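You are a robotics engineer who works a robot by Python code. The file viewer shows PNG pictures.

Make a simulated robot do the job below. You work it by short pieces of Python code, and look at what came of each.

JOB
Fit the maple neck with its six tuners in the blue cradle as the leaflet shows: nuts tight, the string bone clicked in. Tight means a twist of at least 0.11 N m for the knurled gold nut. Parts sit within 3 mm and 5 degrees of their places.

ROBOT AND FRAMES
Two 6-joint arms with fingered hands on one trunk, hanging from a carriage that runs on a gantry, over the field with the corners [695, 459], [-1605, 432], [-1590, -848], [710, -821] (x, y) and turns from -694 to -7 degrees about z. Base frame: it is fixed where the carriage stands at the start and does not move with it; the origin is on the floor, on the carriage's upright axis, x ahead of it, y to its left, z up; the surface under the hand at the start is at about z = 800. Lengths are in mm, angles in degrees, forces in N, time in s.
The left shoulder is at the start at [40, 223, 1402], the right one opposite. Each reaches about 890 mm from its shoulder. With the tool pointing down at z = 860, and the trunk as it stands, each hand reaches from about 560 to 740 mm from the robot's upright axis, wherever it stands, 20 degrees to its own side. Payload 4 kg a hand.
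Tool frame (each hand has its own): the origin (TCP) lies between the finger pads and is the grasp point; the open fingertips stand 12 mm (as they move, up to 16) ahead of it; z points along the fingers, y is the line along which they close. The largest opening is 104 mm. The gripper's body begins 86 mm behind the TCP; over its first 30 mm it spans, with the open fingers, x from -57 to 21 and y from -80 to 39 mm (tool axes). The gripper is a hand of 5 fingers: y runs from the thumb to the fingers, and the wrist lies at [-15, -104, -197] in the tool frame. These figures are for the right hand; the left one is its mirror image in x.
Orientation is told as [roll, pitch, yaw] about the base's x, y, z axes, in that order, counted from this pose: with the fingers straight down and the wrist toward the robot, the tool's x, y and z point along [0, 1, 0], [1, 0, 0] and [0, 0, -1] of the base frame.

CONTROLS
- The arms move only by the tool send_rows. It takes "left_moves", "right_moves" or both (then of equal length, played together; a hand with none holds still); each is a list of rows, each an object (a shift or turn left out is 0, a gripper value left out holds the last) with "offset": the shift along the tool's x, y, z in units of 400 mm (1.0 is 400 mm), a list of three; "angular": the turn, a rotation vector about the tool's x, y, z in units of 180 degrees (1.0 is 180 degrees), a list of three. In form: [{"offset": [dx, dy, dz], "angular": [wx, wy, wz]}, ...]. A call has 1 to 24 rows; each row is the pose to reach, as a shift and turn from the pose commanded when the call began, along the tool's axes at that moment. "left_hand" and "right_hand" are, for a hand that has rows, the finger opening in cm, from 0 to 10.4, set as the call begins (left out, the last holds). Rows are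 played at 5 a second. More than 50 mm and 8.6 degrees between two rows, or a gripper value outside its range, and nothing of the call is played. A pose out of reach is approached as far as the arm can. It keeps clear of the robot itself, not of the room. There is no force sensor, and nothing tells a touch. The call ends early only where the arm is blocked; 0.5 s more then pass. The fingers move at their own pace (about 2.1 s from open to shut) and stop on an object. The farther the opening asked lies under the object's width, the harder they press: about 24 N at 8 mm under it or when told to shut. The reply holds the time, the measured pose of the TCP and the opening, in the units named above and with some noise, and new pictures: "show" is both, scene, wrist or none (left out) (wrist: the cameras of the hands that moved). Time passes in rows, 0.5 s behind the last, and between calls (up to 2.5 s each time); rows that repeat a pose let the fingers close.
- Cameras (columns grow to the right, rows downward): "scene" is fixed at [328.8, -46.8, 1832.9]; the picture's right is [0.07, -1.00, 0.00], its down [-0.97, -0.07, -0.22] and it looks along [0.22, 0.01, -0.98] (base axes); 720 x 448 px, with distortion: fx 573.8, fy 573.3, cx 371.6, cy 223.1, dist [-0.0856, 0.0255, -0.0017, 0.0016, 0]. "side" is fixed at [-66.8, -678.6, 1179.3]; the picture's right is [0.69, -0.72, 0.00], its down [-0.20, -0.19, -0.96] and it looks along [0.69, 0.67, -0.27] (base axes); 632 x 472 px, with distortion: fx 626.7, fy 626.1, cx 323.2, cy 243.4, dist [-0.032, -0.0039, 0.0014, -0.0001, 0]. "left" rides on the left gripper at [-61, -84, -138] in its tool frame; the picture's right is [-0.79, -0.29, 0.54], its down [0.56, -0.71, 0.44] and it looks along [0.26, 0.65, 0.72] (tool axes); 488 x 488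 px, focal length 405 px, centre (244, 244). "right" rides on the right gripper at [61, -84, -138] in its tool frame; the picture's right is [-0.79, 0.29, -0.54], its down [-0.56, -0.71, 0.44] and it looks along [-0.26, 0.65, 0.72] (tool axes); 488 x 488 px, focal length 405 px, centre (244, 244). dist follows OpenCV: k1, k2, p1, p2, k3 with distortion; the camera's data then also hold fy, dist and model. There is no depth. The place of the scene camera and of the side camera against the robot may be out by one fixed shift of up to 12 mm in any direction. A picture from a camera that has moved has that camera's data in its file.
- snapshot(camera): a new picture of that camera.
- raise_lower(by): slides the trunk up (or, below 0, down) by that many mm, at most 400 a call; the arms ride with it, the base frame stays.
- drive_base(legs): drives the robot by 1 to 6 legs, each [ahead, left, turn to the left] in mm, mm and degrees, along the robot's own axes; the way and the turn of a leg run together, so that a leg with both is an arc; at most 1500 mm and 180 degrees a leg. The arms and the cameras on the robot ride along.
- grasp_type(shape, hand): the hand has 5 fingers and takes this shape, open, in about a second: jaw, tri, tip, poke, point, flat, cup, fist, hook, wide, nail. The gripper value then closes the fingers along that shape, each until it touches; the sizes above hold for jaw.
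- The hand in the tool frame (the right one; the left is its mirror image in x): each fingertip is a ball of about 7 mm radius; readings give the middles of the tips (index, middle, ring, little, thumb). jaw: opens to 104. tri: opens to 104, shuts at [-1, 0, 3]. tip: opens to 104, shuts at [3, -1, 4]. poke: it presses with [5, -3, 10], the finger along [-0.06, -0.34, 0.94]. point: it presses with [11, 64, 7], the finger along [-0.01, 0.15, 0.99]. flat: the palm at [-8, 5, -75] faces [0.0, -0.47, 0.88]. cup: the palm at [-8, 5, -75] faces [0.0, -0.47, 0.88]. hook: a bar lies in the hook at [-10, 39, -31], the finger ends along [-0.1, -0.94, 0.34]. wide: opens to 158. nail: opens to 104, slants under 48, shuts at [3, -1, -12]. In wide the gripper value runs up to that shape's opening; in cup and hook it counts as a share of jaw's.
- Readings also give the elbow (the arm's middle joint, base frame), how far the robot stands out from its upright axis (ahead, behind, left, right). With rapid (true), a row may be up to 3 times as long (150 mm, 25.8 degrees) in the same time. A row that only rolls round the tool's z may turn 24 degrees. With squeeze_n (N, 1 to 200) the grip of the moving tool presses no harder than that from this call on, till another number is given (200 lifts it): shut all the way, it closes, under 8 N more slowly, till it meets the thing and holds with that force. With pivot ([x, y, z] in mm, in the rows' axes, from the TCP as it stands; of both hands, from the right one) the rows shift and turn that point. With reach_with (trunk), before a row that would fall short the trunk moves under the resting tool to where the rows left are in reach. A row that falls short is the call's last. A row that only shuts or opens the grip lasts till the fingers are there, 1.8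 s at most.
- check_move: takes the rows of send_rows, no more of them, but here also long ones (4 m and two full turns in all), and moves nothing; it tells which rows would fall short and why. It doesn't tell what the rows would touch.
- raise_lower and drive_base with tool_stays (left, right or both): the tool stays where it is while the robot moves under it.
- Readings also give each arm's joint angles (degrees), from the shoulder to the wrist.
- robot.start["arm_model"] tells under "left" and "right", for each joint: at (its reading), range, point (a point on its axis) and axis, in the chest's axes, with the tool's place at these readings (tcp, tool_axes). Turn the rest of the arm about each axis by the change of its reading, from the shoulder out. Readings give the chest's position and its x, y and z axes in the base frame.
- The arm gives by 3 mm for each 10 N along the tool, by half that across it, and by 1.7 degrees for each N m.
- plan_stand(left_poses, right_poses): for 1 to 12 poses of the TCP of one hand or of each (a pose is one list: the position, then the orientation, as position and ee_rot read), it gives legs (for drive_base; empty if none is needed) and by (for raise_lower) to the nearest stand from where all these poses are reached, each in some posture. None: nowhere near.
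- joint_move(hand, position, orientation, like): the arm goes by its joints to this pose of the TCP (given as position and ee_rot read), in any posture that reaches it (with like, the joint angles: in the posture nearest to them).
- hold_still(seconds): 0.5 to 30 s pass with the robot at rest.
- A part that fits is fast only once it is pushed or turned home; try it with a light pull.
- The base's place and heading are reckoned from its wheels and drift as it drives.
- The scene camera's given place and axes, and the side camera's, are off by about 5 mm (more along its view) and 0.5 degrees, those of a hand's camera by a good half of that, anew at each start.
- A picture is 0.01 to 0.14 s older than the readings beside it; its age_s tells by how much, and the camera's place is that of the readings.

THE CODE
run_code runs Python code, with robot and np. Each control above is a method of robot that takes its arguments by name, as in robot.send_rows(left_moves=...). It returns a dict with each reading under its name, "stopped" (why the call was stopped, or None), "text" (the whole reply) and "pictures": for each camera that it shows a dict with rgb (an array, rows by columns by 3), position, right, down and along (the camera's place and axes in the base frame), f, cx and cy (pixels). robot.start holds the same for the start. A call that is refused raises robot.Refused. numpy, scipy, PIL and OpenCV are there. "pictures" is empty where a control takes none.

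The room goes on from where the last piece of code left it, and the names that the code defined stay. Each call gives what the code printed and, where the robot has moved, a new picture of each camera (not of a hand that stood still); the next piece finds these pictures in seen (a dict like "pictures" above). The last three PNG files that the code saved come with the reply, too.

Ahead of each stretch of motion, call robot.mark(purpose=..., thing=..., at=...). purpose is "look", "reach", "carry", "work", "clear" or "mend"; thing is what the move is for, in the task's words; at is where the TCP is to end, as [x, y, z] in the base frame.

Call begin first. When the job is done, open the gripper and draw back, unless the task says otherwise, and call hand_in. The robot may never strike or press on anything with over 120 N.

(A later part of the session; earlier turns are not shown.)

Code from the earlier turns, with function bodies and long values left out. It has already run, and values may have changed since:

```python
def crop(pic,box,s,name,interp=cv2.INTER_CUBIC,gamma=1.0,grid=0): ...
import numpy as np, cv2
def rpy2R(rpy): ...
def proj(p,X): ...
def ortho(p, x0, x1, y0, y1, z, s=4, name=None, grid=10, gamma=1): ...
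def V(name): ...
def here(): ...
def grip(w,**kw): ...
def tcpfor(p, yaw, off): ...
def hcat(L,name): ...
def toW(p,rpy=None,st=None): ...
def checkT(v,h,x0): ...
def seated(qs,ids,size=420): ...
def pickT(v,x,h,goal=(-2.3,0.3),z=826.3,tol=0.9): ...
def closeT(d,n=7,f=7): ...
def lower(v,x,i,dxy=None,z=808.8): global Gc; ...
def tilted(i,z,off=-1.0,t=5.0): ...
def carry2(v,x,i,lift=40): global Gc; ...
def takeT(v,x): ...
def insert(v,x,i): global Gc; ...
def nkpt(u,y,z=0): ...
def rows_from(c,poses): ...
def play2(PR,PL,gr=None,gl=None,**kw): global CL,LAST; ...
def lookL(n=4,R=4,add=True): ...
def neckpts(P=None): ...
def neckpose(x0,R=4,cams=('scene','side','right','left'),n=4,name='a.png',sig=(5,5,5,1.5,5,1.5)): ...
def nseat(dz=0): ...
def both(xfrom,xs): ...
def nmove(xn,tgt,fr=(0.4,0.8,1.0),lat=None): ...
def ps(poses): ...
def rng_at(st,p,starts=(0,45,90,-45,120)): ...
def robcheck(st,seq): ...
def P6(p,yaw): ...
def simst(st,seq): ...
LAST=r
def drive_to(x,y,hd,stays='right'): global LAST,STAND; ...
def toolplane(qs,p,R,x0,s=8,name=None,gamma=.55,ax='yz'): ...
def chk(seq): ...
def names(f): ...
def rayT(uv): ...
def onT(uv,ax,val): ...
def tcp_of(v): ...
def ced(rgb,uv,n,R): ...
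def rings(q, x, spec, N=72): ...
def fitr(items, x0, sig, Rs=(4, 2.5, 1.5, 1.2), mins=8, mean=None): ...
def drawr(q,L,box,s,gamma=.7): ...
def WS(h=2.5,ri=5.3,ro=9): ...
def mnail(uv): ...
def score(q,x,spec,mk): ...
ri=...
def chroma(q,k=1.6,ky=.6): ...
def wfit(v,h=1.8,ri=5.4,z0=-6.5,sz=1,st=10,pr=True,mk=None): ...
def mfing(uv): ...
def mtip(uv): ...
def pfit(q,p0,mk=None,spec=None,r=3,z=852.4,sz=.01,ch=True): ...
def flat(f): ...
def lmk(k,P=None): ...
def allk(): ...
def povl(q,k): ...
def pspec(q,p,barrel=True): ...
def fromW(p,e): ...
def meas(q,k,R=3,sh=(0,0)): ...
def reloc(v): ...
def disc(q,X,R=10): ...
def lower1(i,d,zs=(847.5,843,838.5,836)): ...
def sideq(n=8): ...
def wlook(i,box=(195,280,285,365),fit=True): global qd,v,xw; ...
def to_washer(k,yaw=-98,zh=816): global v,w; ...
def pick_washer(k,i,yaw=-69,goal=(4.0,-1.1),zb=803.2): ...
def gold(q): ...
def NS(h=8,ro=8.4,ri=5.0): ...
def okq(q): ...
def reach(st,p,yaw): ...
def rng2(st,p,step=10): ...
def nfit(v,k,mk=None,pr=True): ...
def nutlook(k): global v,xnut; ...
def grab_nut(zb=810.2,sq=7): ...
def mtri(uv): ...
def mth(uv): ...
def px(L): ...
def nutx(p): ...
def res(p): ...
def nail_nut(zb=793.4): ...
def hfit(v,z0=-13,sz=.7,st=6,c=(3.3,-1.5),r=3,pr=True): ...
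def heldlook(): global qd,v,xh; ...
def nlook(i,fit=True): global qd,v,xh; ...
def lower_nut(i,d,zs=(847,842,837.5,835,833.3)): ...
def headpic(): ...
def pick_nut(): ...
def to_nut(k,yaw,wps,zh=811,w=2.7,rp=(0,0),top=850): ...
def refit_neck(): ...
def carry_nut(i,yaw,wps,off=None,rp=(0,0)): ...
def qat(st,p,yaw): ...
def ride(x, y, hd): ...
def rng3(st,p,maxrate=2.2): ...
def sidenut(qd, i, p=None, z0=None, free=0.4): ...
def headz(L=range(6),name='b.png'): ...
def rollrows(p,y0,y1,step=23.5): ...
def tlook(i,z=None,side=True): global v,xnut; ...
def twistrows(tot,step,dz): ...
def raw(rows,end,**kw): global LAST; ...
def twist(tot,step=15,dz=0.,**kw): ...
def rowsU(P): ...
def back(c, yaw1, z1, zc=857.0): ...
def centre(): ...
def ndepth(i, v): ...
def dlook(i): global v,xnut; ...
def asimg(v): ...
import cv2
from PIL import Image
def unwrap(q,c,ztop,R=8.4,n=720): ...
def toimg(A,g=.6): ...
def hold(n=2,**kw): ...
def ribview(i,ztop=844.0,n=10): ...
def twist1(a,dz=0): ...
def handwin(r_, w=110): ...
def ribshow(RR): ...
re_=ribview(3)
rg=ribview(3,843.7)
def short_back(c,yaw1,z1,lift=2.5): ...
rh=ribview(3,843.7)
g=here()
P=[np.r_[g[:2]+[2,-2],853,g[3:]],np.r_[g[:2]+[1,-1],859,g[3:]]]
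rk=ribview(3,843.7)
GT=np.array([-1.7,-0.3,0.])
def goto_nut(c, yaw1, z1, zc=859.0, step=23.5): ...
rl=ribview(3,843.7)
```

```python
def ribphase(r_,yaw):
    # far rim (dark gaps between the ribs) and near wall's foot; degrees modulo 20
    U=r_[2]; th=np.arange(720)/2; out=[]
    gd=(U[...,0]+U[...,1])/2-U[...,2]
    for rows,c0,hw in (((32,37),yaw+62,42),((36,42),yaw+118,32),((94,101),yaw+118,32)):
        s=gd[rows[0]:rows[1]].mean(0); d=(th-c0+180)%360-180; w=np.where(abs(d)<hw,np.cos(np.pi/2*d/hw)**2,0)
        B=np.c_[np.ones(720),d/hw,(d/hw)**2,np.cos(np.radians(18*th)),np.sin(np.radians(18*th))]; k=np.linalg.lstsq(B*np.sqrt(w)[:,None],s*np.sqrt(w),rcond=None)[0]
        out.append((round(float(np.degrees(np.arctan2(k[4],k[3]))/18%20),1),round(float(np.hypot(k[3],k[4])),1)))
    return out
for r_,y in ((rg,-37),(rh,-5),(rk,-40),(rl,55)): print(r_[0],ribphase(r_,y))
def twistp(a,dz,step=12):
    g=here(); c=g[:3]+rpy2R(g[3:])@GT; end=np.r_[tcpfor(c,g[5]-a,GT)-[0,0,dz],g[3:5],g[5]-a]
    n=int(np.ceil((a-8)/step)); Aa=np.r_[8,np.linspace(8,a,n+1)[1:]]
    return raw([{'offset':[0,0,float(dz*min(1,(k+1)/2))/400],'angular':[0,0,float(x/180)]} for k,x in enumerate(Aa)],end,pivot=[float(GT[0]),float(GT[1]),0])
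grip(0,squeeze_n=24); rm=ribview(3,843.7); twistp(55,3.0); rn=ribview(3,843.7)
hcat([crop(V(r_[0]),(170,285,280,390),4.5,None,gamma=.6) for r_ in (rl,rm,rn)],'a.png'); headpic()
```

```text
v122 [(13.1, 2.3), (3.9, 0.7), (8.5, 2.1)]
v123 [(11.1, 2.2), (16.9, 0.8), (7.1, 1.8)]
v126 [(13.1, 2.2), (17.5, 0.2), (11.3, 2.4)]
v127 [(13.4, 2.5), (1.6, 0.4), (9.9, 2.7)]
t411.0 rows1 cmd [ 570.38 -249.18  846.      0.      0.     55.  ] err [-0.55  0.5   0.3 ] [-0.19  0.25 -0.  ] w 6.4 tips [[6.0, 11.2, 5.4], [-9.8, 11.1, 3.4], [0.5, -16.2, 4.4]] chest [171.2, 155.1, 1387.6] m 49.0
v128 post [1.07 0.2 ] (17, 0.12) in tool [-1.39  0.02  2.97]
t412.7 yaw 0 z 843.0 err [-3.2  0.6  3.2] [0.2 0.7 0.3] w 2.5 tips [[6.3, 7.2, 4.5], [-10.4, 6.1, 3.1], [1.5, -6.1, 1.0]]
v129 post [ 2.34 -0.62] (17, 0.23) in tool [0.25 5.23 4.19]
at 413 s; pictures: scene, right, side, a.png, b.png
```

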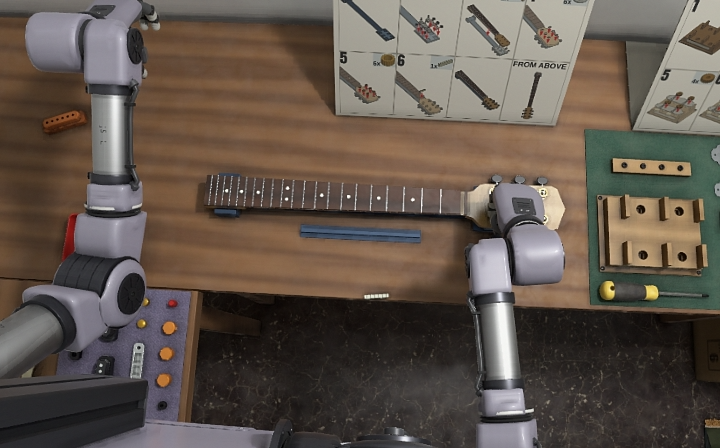

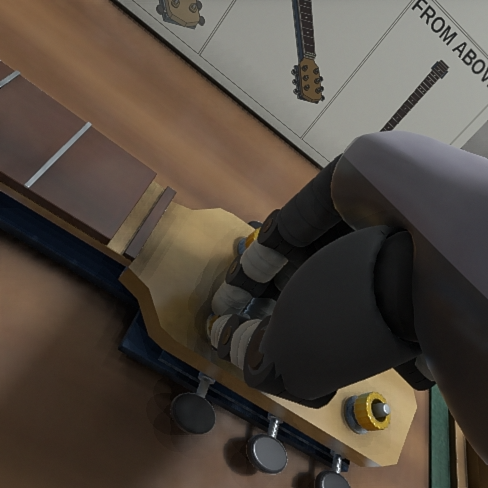

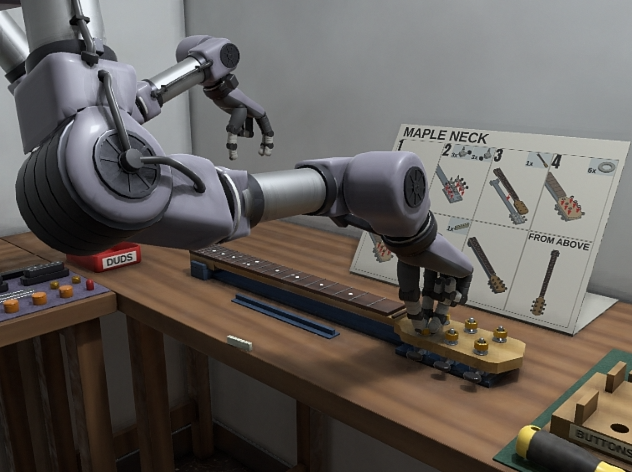

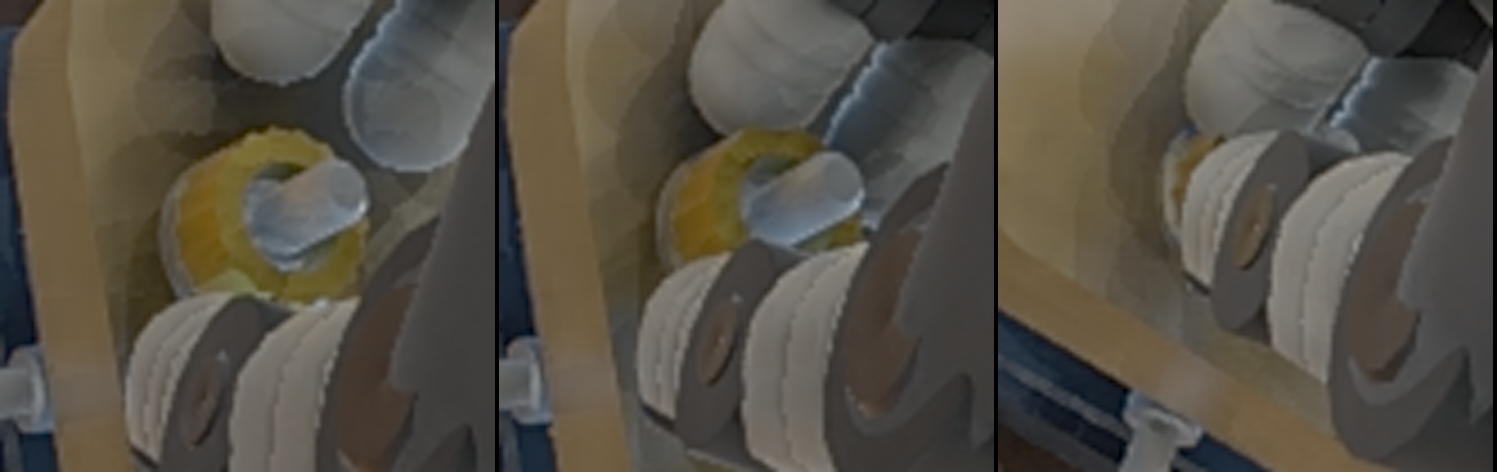

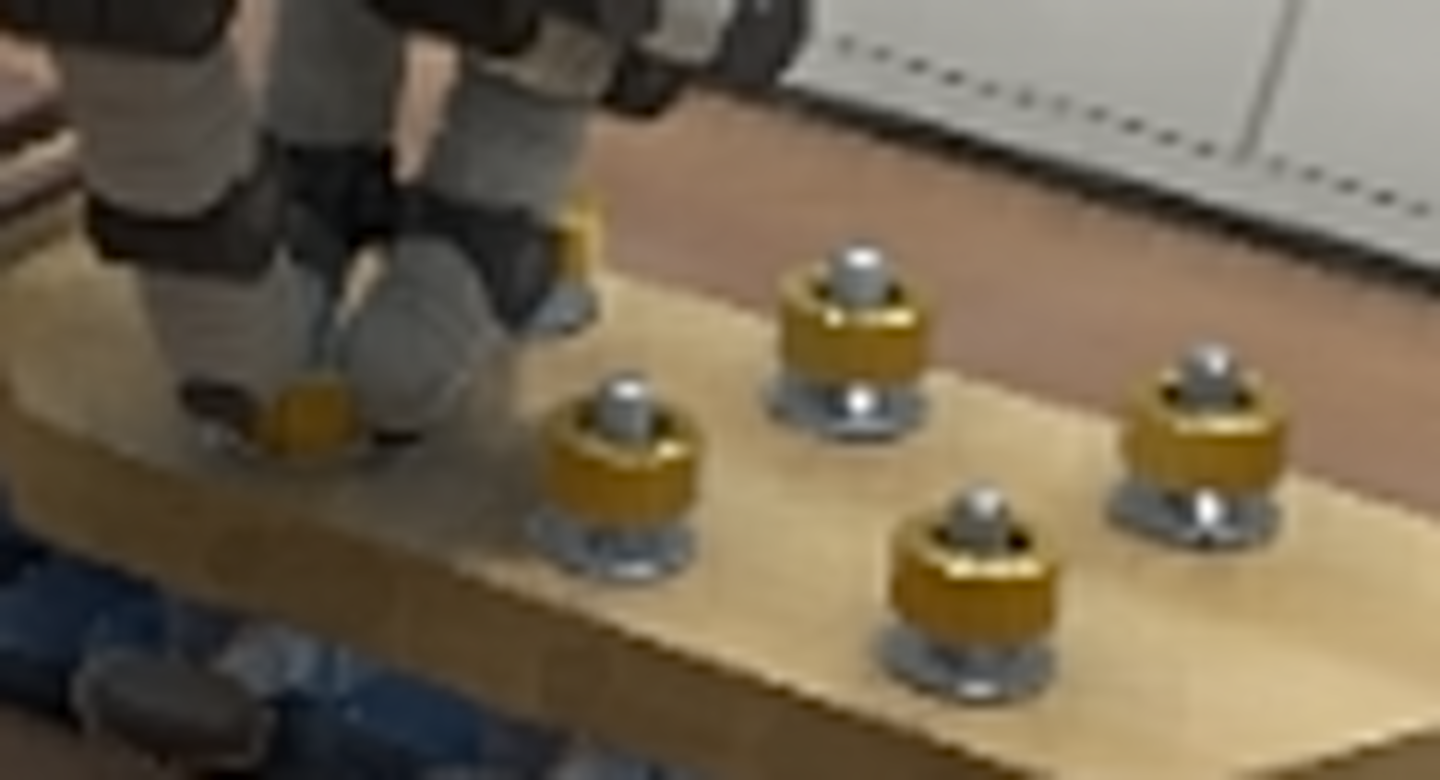

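```python
from PIL import ImageDraw
def sideover(i,ztop=843.7,fn='a.png',S=20,W=30):
    qd=sideq(12); X=lmk('q%d'%i); u=proj(qd,X-[0,0,10])[0].astype(int); box=(u[0]-W,u[1]-W+4,u[0]+W,u[1]+W-10)
    im=crop(qd,box,S,None,gamma=.6); im=im if isinstance(im,Image.Image) else Image.fromarray(im); d=ImageDraw.Draw(im)
    f=lambda P:(proj(qd,np.atleast_2d(P))-box[:2]+.5)*S
    th=np.linspace(0,2*np.pi,40)
    for z,r in ((ztop,8.5),(ztop-8,8.5),(X[2],3)):
        for p in f(np.c_[X[0]+r*np.cos(th),X[1]+r*np.sin(th),np.full(40,z)]): d.ellipse([p[0]-2,p[1]-2,p[0]+2,p[1]+2],fill='red')
    p0=toW(LAST['right_position']); R=rpy2R(LAST['right_ee_rot'])
    for k,col in ((0,'cyan'),(1,'lime'),(4,'yellow')):
        c=p0+R@np.array(LAST['right_fingertips'][k]); p=f(c)[0]; rr=np.linalg.norm(f(c+7*np.array([.69,-.72,0]))[0]-p); d.ellipse([p[0]-rr,p[1]-rr,p[0]+rr,p[1]+rr],outline=col); print(k,np.round(c-np.r_[X[:2],ztop],1))
    im.save(fn)
sideover(3)
crop(V(rn[0]),(190,270,290,370),9,'b.png',gamma=.55)
```

```text
0 [ 4.7  8.1 -2.1]
1 [ 3.7 -8.6 -0.7]
4 [-8.5  3.2  1.6]
at 413 s; pictures: a.png, b.png
```

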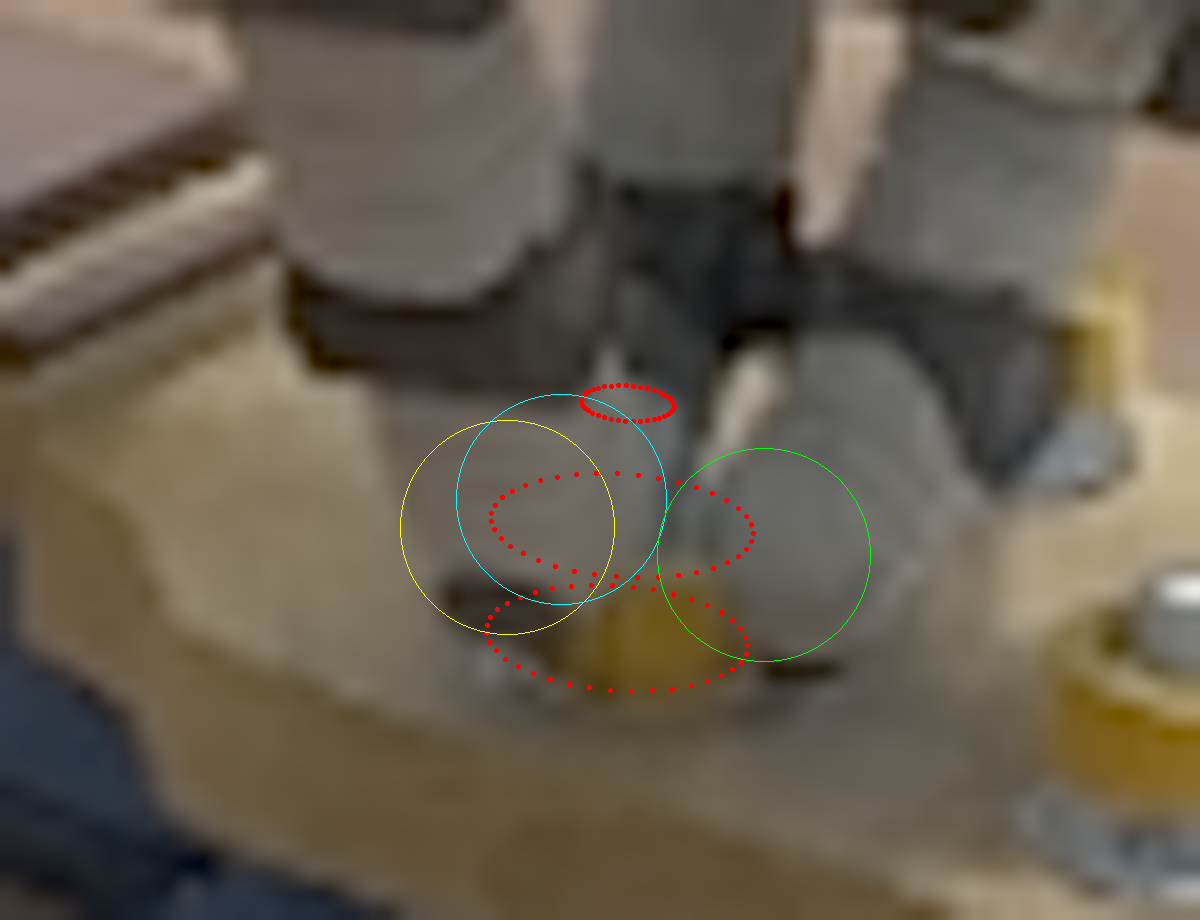

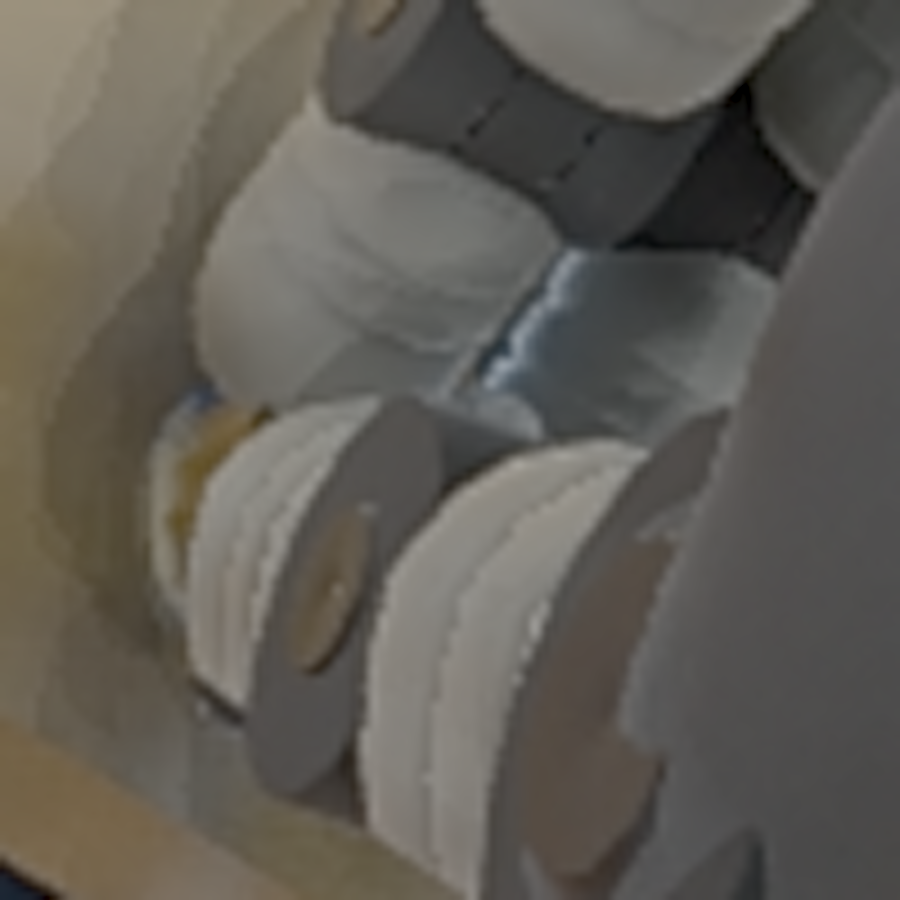

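```python
def release(zc=None):
    g=here(); za=toW(LAST['right_position'])[2]; z=max(g[2],za)+1.0
    P=[np.r_[g[:2],z,g[3:]]]+[np.r_[g[:2],z+k,g[3:]] for k in (0.5,1,1.5,3)]
    if zc: P+=[np.r_[g[:2],(z+3+zc)/2,g[3:]],np.r_[g[:2],zc,g[3:]]]
    return raw(rowsU(P),P[-1],right_hand=2.2)
robot.mark(purpose='clear',thing='gold nut on post 3',at=[572,-249,857])
release(857); ro=ribview(3,843.7); print(ribphase(ro,0)); refit_neck()
toimg(np.vstack([np.roll(a[2],60,axis=1)[:,:600] for a in (rh,rk,rl,ro)])).resize((1500,1000),Image.BICUBIC).save('a.png')
```

```text
t414.6 yaw 0 z 857.0 err [ 0.3  0.8 -1. ] [0.1 0.3 0.1] w 22.2 tips [[7.1, 18.2, 4.0], [-9.5, 16.7, 3.4], [-0.5, -18.9, 2.9]]
v130 post [ 0.77 -1.02] (19, 0.16) in tool [-3.09 -0.5  12.1 ]
[(4.7, 3.9), (11.9, 0.8), (0.9, 2.0)]
e0 [-0.  -0.4] e1 [-0.1 -0.3] e2 [-0.3 -0.4] e3 [-0.  -0.2] e4 [-0.1 -0.1] e5 [ 0.2 -0.1] e6 [ 0.1 -0.3] e7 [0.2 0. ] e8 [ 0.3 -0.4]
at 415 s; pictures: scene, right, side, a.png
```

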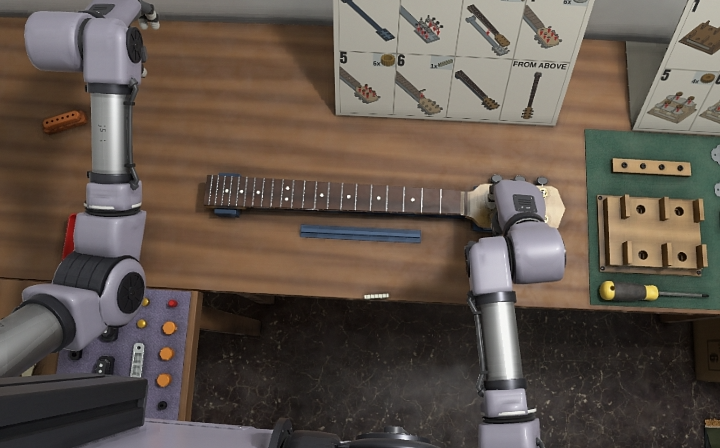

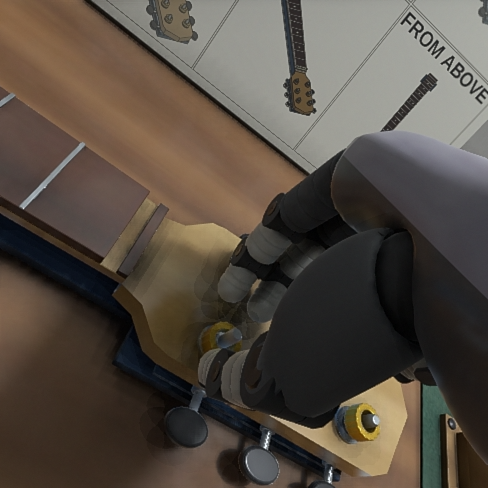

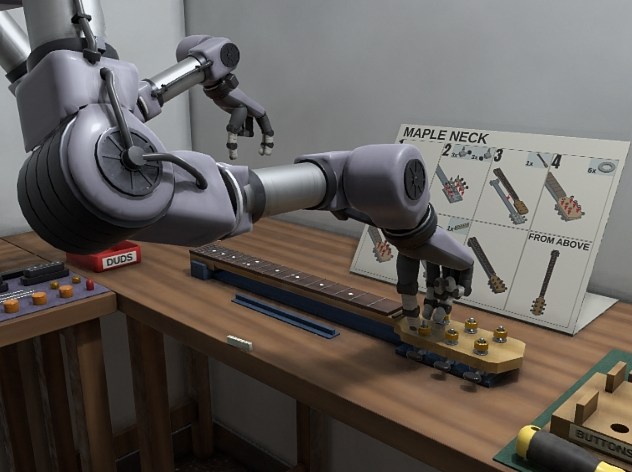

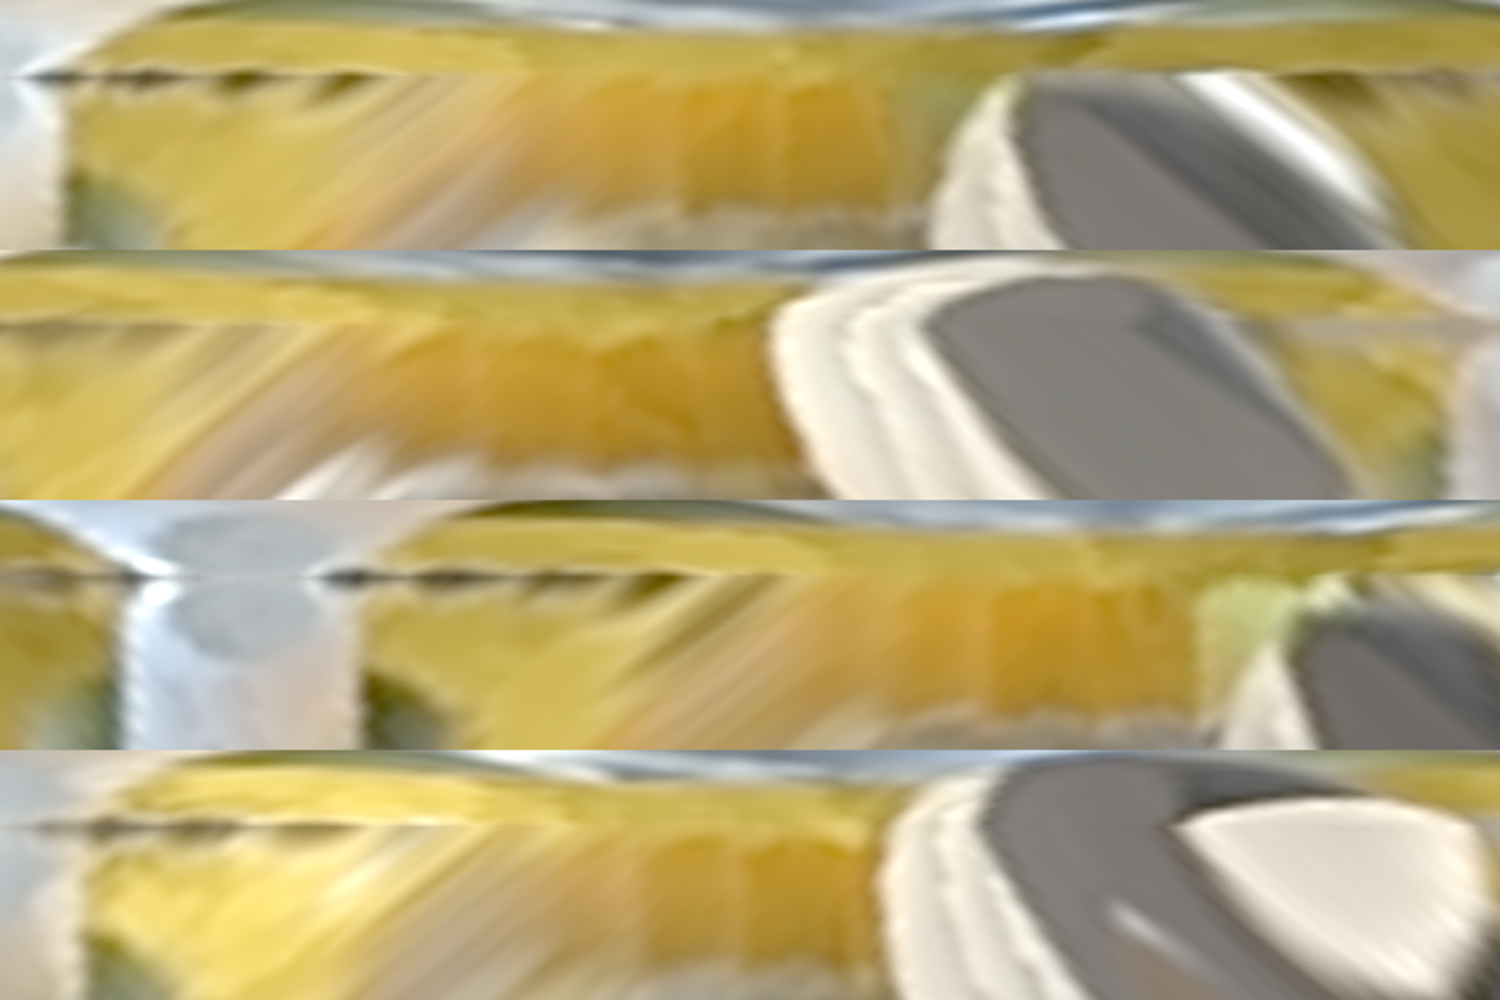

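```python
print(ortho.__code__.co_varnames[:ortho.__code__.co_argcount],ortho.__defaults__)
def orth(q,x0,x1,y0,y1,z,S):
    xs=np.arange(x1,x0,-1/S); ys=np.arange(y1,y0,-1/S); X,Y=np.meshgrid(xs,ys,indexing='ij'); u=proj(q,np.c_[X.ravel(),Y.ravel(),np.full(X.size,z)]).astype(np.float32)
    return cv2.remap(np.asarray(q['rgb']).astype(np.float32),u[:,0].reshape(X.shape),u[:,1].reshape(X.shape),cv2.INTER_CUBIC)
L=[orth(V(v_),510,570,-350,-225,813,6) for v_ in ('v115','v117','v119','v123','v127','v130')]
toimg(np.vstack([np.hstack(L[:2]),np.hstack(L[2:4]),np.hstack(L[4:])]),.55).save('a.png')
for r_ in (re_,rg,rh,rk,rl,ro): print(r_[0],end=' '); ndepth(3,r_[0])
```

```text
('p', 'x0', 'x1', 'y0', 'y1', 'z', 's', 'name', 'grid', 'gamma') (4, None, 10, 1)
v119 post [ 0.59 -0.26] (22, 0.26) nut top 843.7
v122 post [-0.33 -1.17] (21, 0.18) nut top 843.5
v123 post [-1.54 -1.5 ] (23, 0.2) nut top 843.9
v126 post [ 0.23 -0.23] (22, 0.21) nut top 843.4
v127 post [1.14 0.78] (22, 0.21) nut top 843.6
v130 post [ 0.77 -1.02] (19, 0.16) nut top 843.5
at 415 s; pictures: a.png
```

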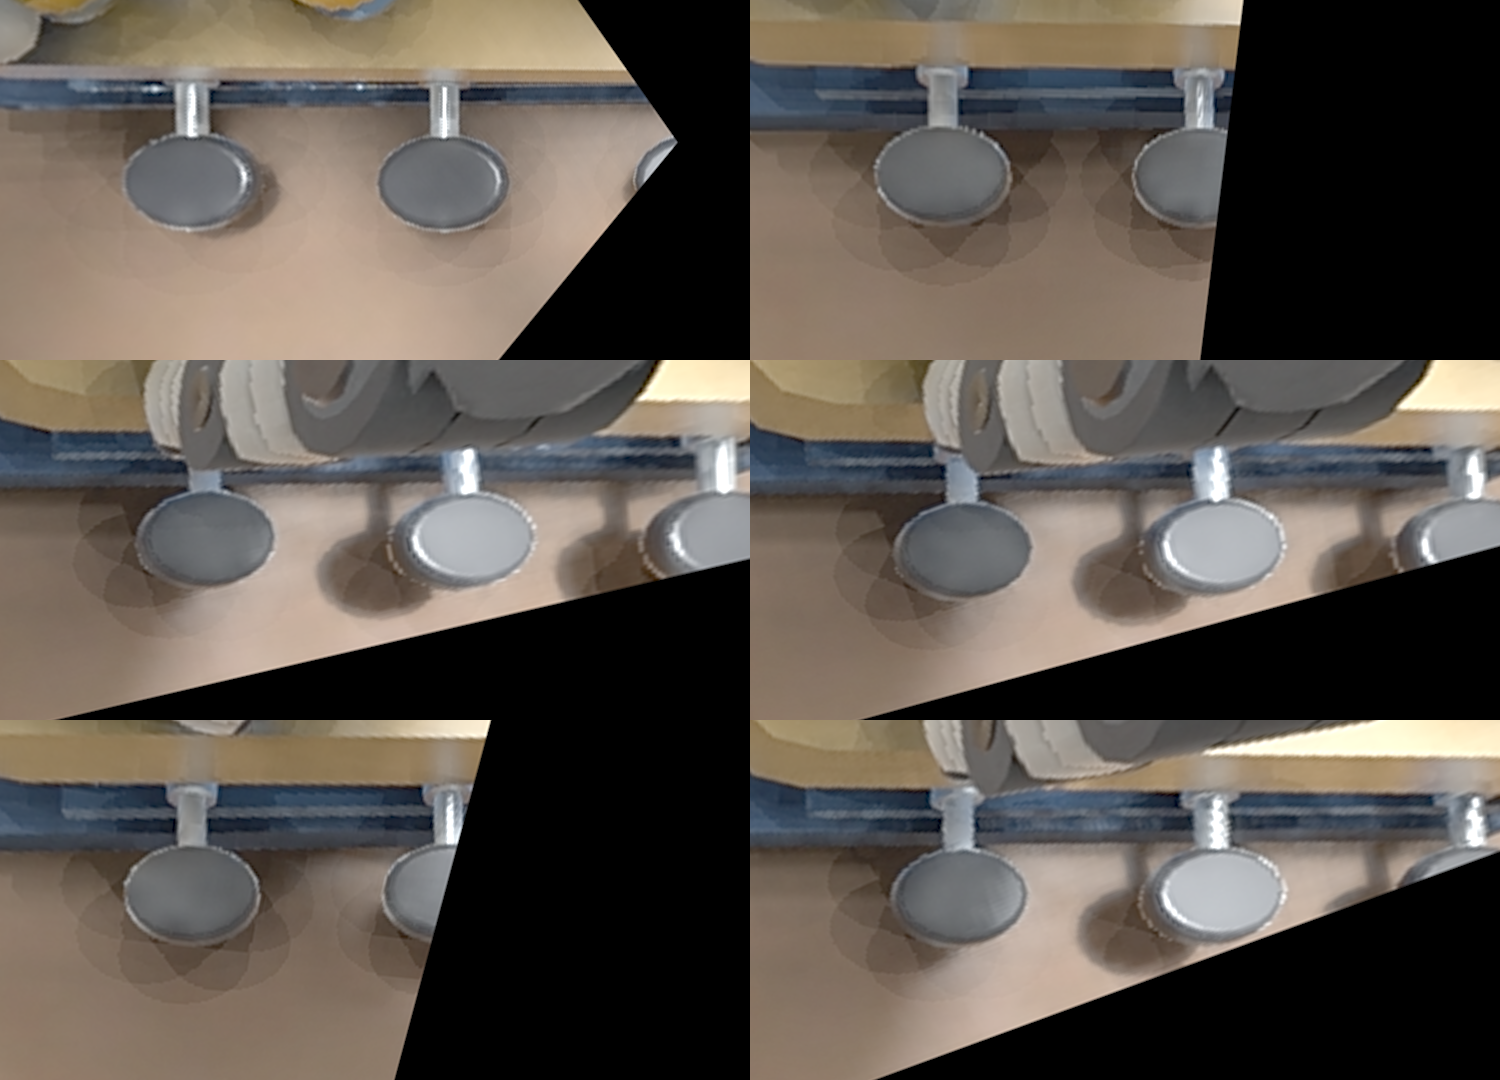

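```python
GT=np.array([-1.9,-0.3,0.])
def hop(i,yaw1,z1=860.,zc=871.,off=(0,0)):
    g=here(); c=lmk('q%d'%i)[:2]+off; p1=tcpfor(np.r_[c,0],yaw1,GT)[:2]; sg=np.sign(yaw1-g[5]); y=g[5]; P=[]
    P.append(np.r_[g[:2],min(zc,g[2]+11),0,0,y+sg*8])
    if P[-1][2]<zc-4: P.append(np.r_[g[:2],zc,0,0,P[-1][5]+sg*8])
    n=max(2,int(np.ceil(np.linalg.norm(c-g[:2])/22)))
    for k in range(1,n+1): P.append(np.r_[g[:2]+(c-g[:2])*k/n,zc,0,0,P[-1][5]+sg*8.3])
    rest=abs(yaw1-sg*11-P[-1][5]); n=int(np.ceil(rest/23.5)); P+=[np.r_[c,zc,0,0,y] for y in np.linspace(P[-1][5],yaw1-sg*11,n+1)[1:]]
    P+=[np.r_[p1,zc-4,0,0,yaw1-sg*3],np.r_[p1,z1,0,0,yaw1]]
    return P
P=hop(0,105,off=np.array([.2,0])); rows=rowsU(P); print(len(P)); t=robot.check_move(right_moves=rows)['text']; print(t[:300])
robot.mark(purpose='reach',thing='gold nut on post 0',at=[float(P[-1][0]),float(P[-1][1]),848.5])
raw(rows,P[-1]); tlook(0)
```

```text
9
every row is in reach
right fingertips at the last pose, as now bent (base frame): [[607.0, -234.0, 855.0], [624.0, -229.0, 855.0], [646.0, -249.0, 915.0], [662.0, -247.0, 921.0], [624.0, -268.0, 856.0]]
t417.2 yaw 105 z 860.0 err [0.1 0.3 0.7] [ 0.2 -0.1  0.1] w 22.1 tips [[7.1, 18.2, 4.0], [-9.5, 16.7, 3.4], [-0.5, -18.9, 2.9]]
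v131 ['q3', 'q4', 'e3', 'e4', 'e5', 'e6'] nut-post [ 0.14 -0.02] (35, 0.24) in tool [-2.07 -0.82 12.21] tcp-cmd [-0.3   0.45 -0.18]
at 417 s; pictures: scene, right, side, a.png
```

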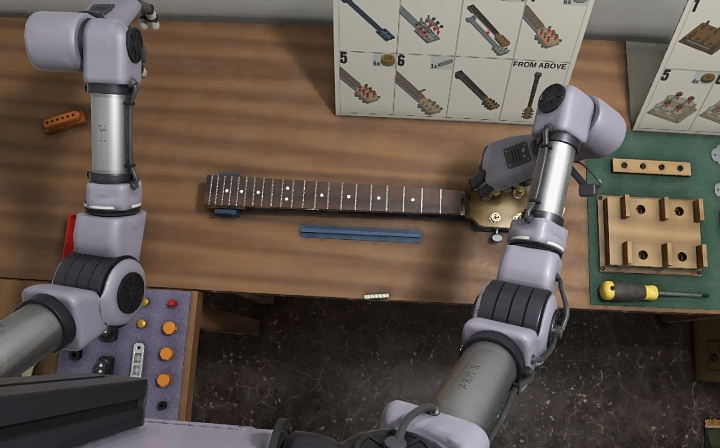

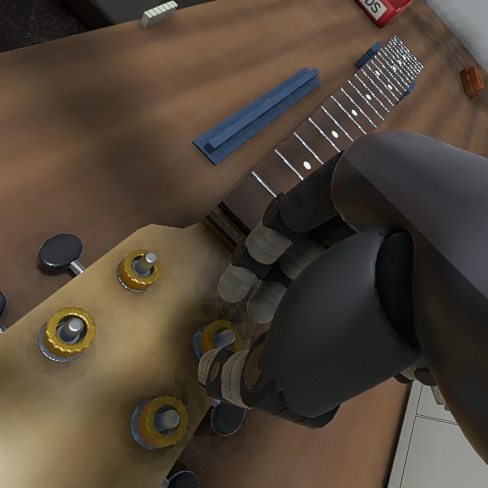

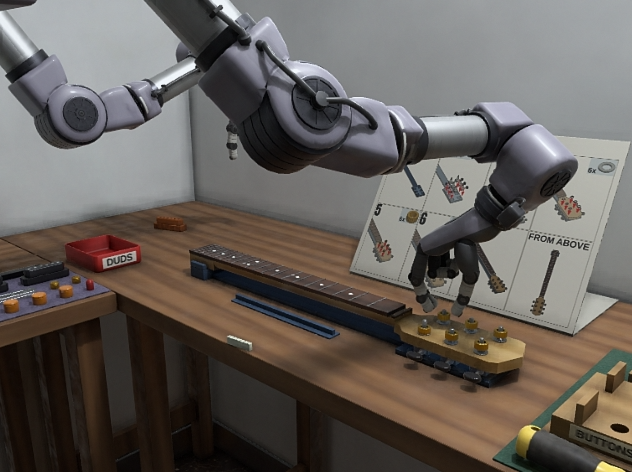

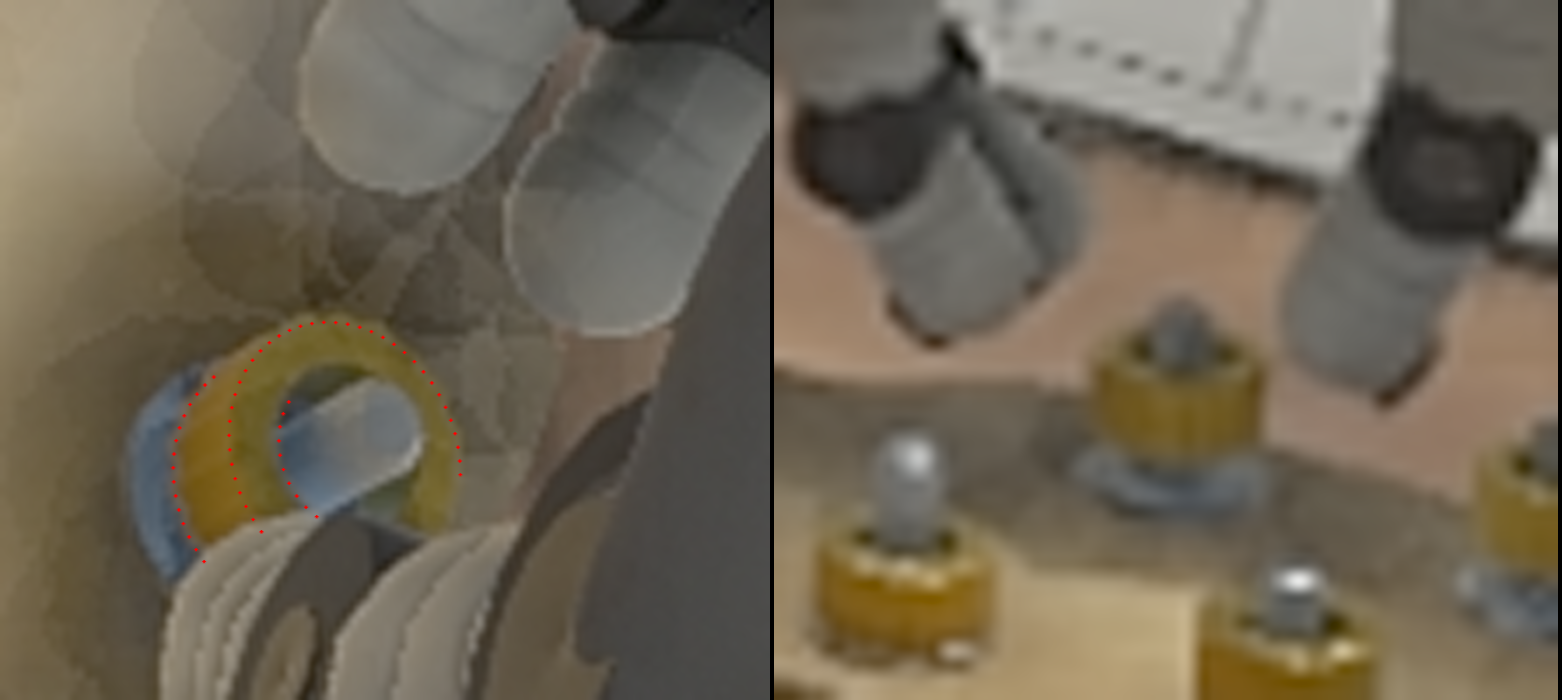

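```python
def sink(z1,d=(0,0)):
    g=here(); p=g[:2]+d; P=[np.r_[p,(g[2]+z1)/2-1,g[3:]],np.r_[p,z1,g[3:]]]; return raw(rowsU(P),P[-1])
sink(848.5)
robot.mark(purpose='work',thing='gold nut on post 0',at=[617.5,-249.6,847.0])
grip(0,squeeze_n=8); twist(235,16,1.5); c=centre(); grip(2.2); back(c,105,848.0); dlook(0)
```

```text
t418.1 yaw 105 z 848.5 err [ 1.6  1.1 -0.4] [0.3 0.  0. ] w 22.1 tips [[7.1, 18.2, 4.0], [-9.5, 16.7, 3.4], [-0.5, -18.9, 2.9]]
t419.4 rows1 cmd [ 617.49 -249.5   848.5     0.      0.    105.  ] err [ 0.14  0.64 -1.1 ] [-0.08  0.29 -0.  ] w 12.6 tips [[5.8, 10.2, 3.3], [-10.3, 10.3, 3.9], [-0.6, -16.5, 2.8]] chest [171.0, 156.7, 1387.7] m 10.9
t423.1 yaw -130 z 847.0 err [-0.7  1.1  0.2] [ 0.1 -0.2  0. ] w 10.5 tips [[6.0, 10.8, 4.5], [-10.5, 8.5, 4.3], [1.0, -14.7, 1.3]]
t424.7 rows1 cmd [ 620.66 -250.75  847.      0.      0.   -130.  ] err [-0.14  0.88 -0.4 ] [-0.15  0.13  0.1 ] w 22.4 tips [[7.2, 17.8, 4.2], [-9.5, 18.0, 3.5], [0.1, -17.4, 2.1]] chest [171.1, 156.7, 1387.7] m 9.8
t428.2 yaw 105 z 848.0 err [-0.4 -0.2 -1.9] [0.2 0.1 0.3] w 23.4 tips [[7.2, 17.8, 4.2], [-9.5, 18.0, 3.5], [0.1, -17.4, 2.1]]
post [0.46 0.32] (20, 0.19) nut top 846.5
in tool [-2.23  0.49  0.4 ] tcp-cmd [ 0.15 -0.53 -1.1 ]
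at 428 s; pictures: scene, right, side, a.png
```

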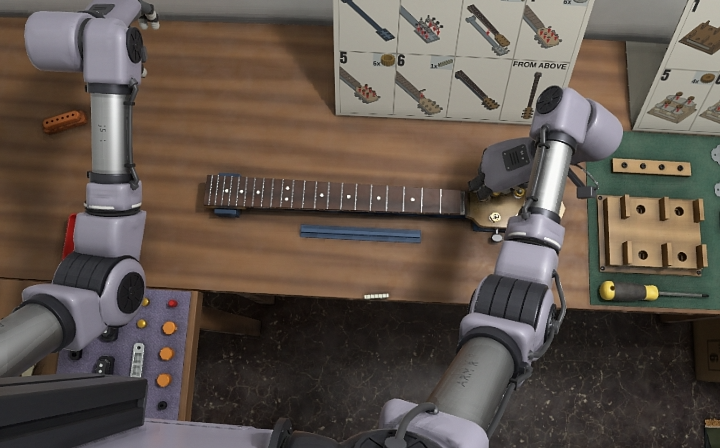

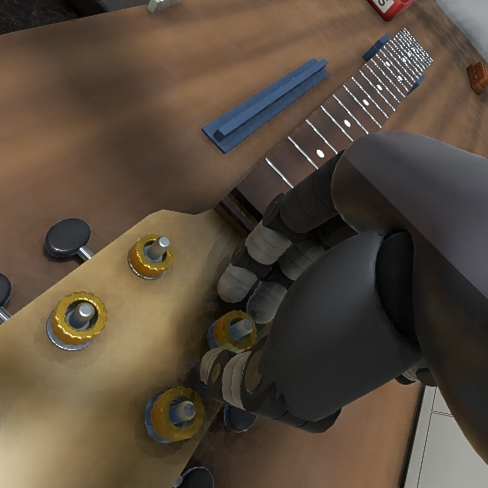

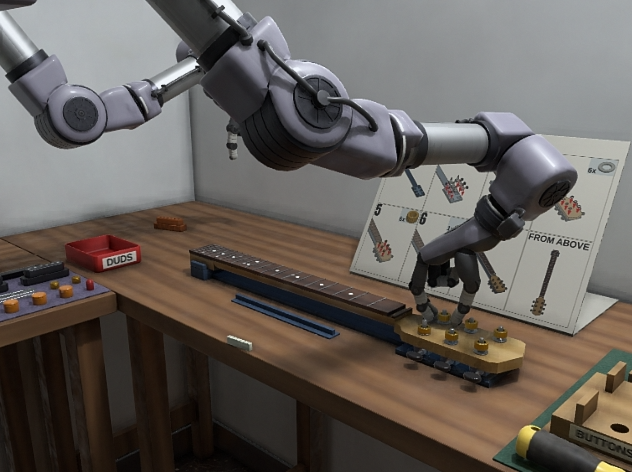

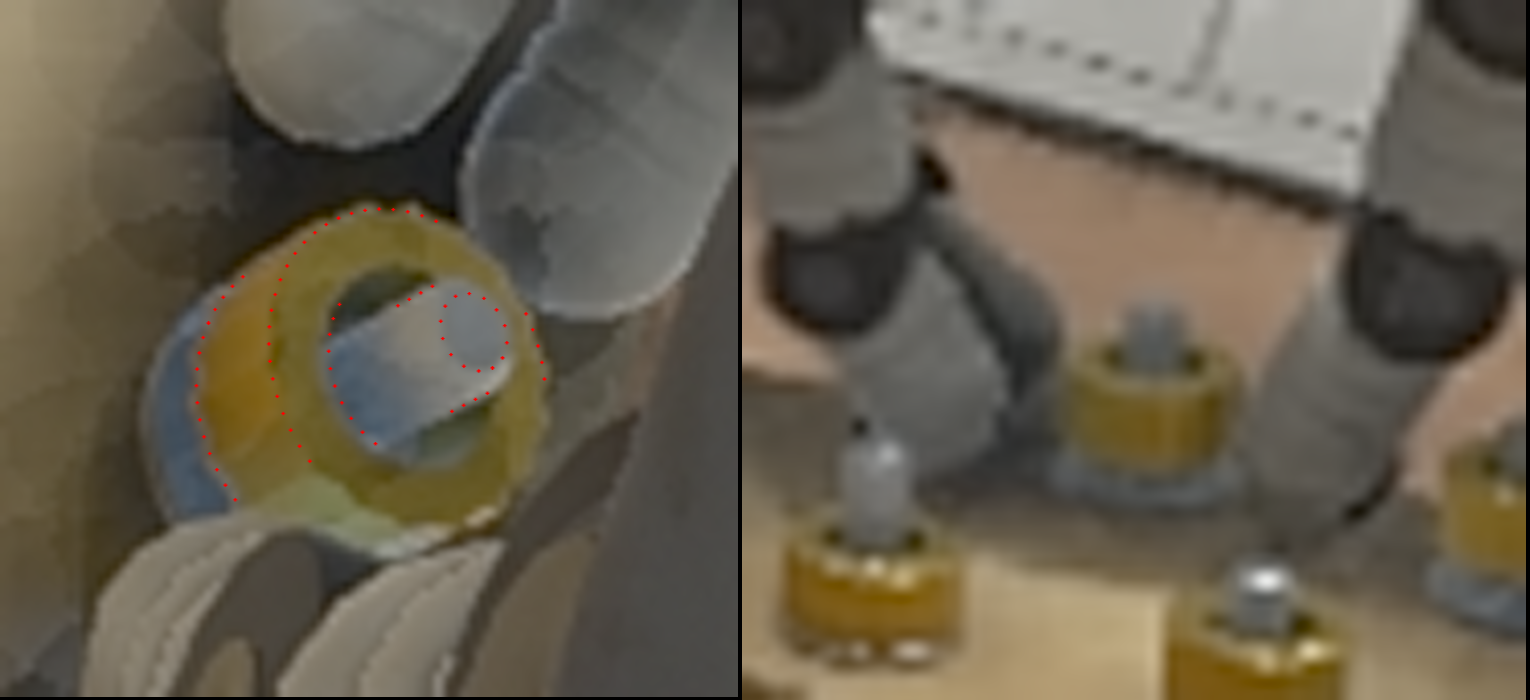

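```python
Z0=[{'offset':[0,0,0],'angular':[0,0,0]}]
def stroke(tot,dz=1.0,sq=8,step=17):
    g=here(); c=g[:3]+rpy2R(g[3:])@GT; end=np.r_[tcpfor(c,g[5]-tot,GT)-[0,0,dz],g[3:5],g[5]-tot]
    return raw(Z0+twistrows(tot,step,dz),end,pivot=[float(GT[0]),float(GT[1]),0],right_hand=0,squeeze_n=sq)
def ret(yaw1,z1,c=None,zc=857.):
    c=centre() if c is None else c
    g=here(); rp=g[3:5]; p1=tcpfor(np.r_[c[:2],0],yaw1,GT)[:2]; pm=c[:2]; sg=np.sign(yaw1-g[5])
    P=[g,g,np.r_[(g[:2]+pm)/2,zc-3,rp,g[5]+sg*3],np.r_[pm,zc,rp,g[5]+sg*11]]
    n=int(np.ceil(abs(yaw1-sg*11-P[-1][5])/23.5)); P+=[np.r_[pm,zc,rp,y] for y in np.linspace(P[-1][5],yaw1-sg*11,n+1)[1:]]
    P+=[np.r_[p1,zc-1,rp,yaw1-sg*3],np.r_[p1,(zc+z1)/2-1,rp,yaw1],np.r_[p1,z1,rp,yaw1]]
    return raw(rowsU(P),P[-1],right_hand=2.2)
robot.mark(purpose='work',thing='gold nut on post 0',at=[617.5,-249.6,847.0])
stroke(235,1.0); ret(105,847.8); dlook(0)
```

```text
t432.3 yaw -130 z 847.0 err [ 0.3 -1.  -0.5] [-0.1 -0.2 -0.1] w 8.9 tips [[6.1, 9.3, 2.2], [-9.8, 8.0, 4.1], [0.2, -11.5, 2.7]]
t437.0 yaw 105 z 847.8 err [ 1.7 -0.1 -1.9] [ 0.1 -0.1 -0.2] w 22.2 tips [[7.2, 18.7, 3.7], [-9.9, 18.0, 4.3], [-0.2, -18.6, 3.2]]
post [0.43 0.73] (21, 0.27) nut top 844.4
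in tool [-2.    1.2   2.33] tcp-cmd [ 0.51 -0.74 -1.06]
at 437 s; pictures: scene, side, a.png
```

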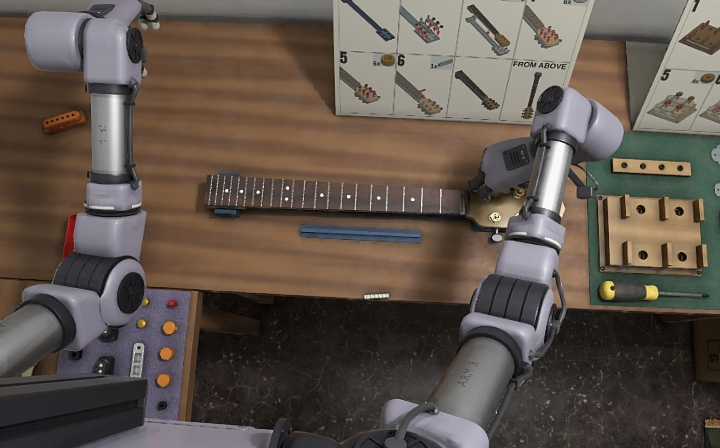

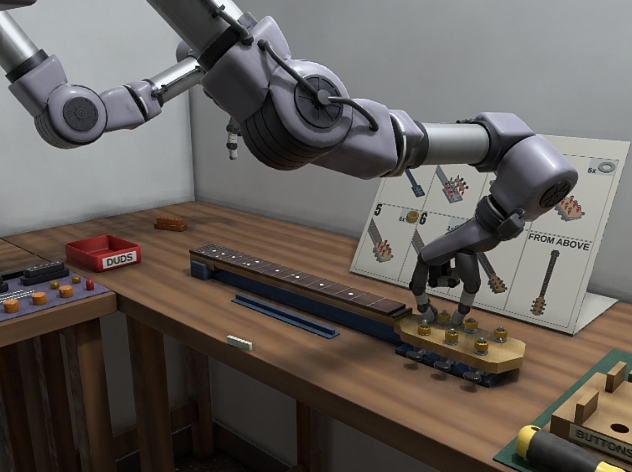

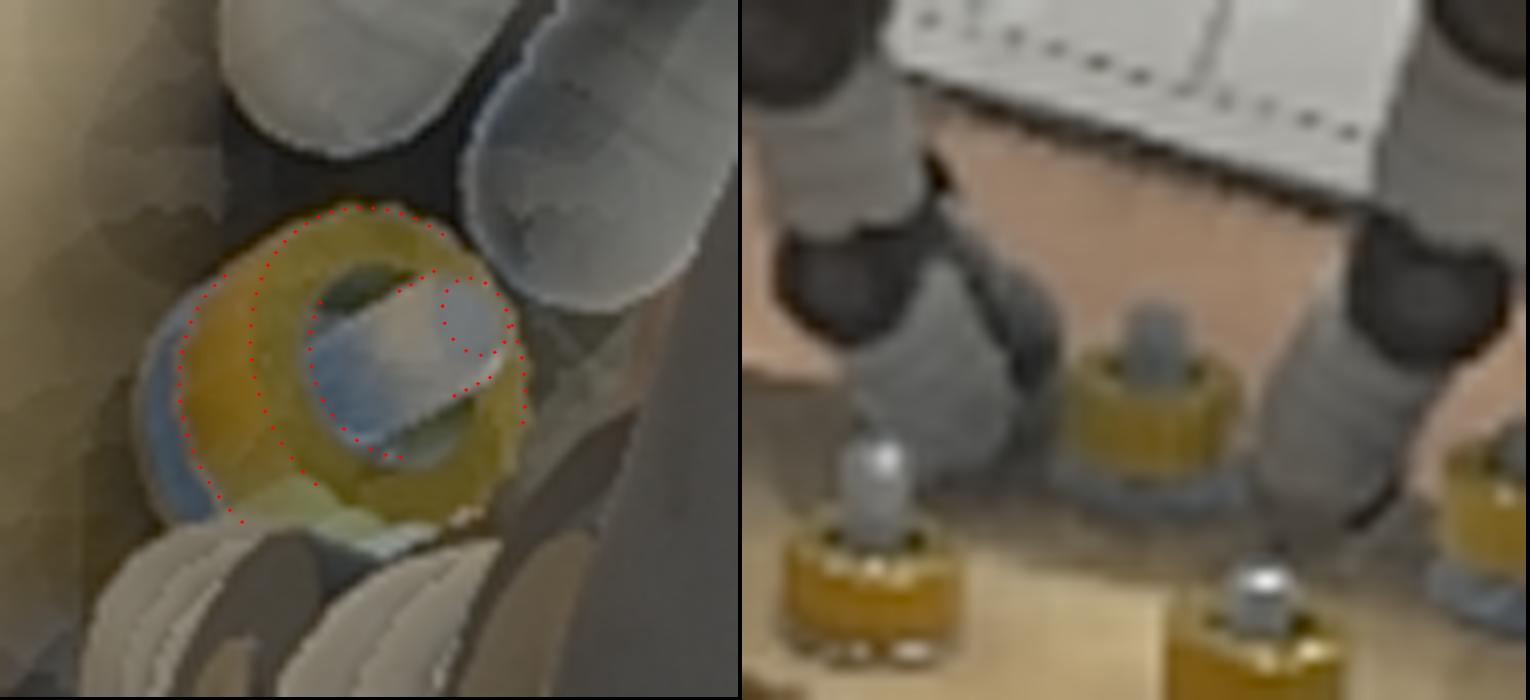

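```python
stroke(235,1.0); ret(105,847.5); dlook(0)
```

```text
t441.1 yaw -130 z 846.8 err [ 2.1 -0.4 -0.6] [ 0.1 -0.3 -0.5] w 2.6 tips [[6.8, 2.3, 3.7], [-9.8, 9.4, 3.1], [1.7, -6.9, 2.4]]
t445.9 yaw 105 z 847.5 err [-0.8  0.3 -1.5] [ 0.2 -0.1  0.4] w 22.7 tips [[7.0, 18.1, 4.7], [-10.1, 17.9, 3.9], [0.0, -18.3, 3.2]]
post [0.44 1.07] (21, 0.17) nut top 844.6
in tool [-2.45  0.43  2.32] tcp-cmd [-0.09  0.22 -0.57]
at 446 s; pictures: scene, side, a.png
```

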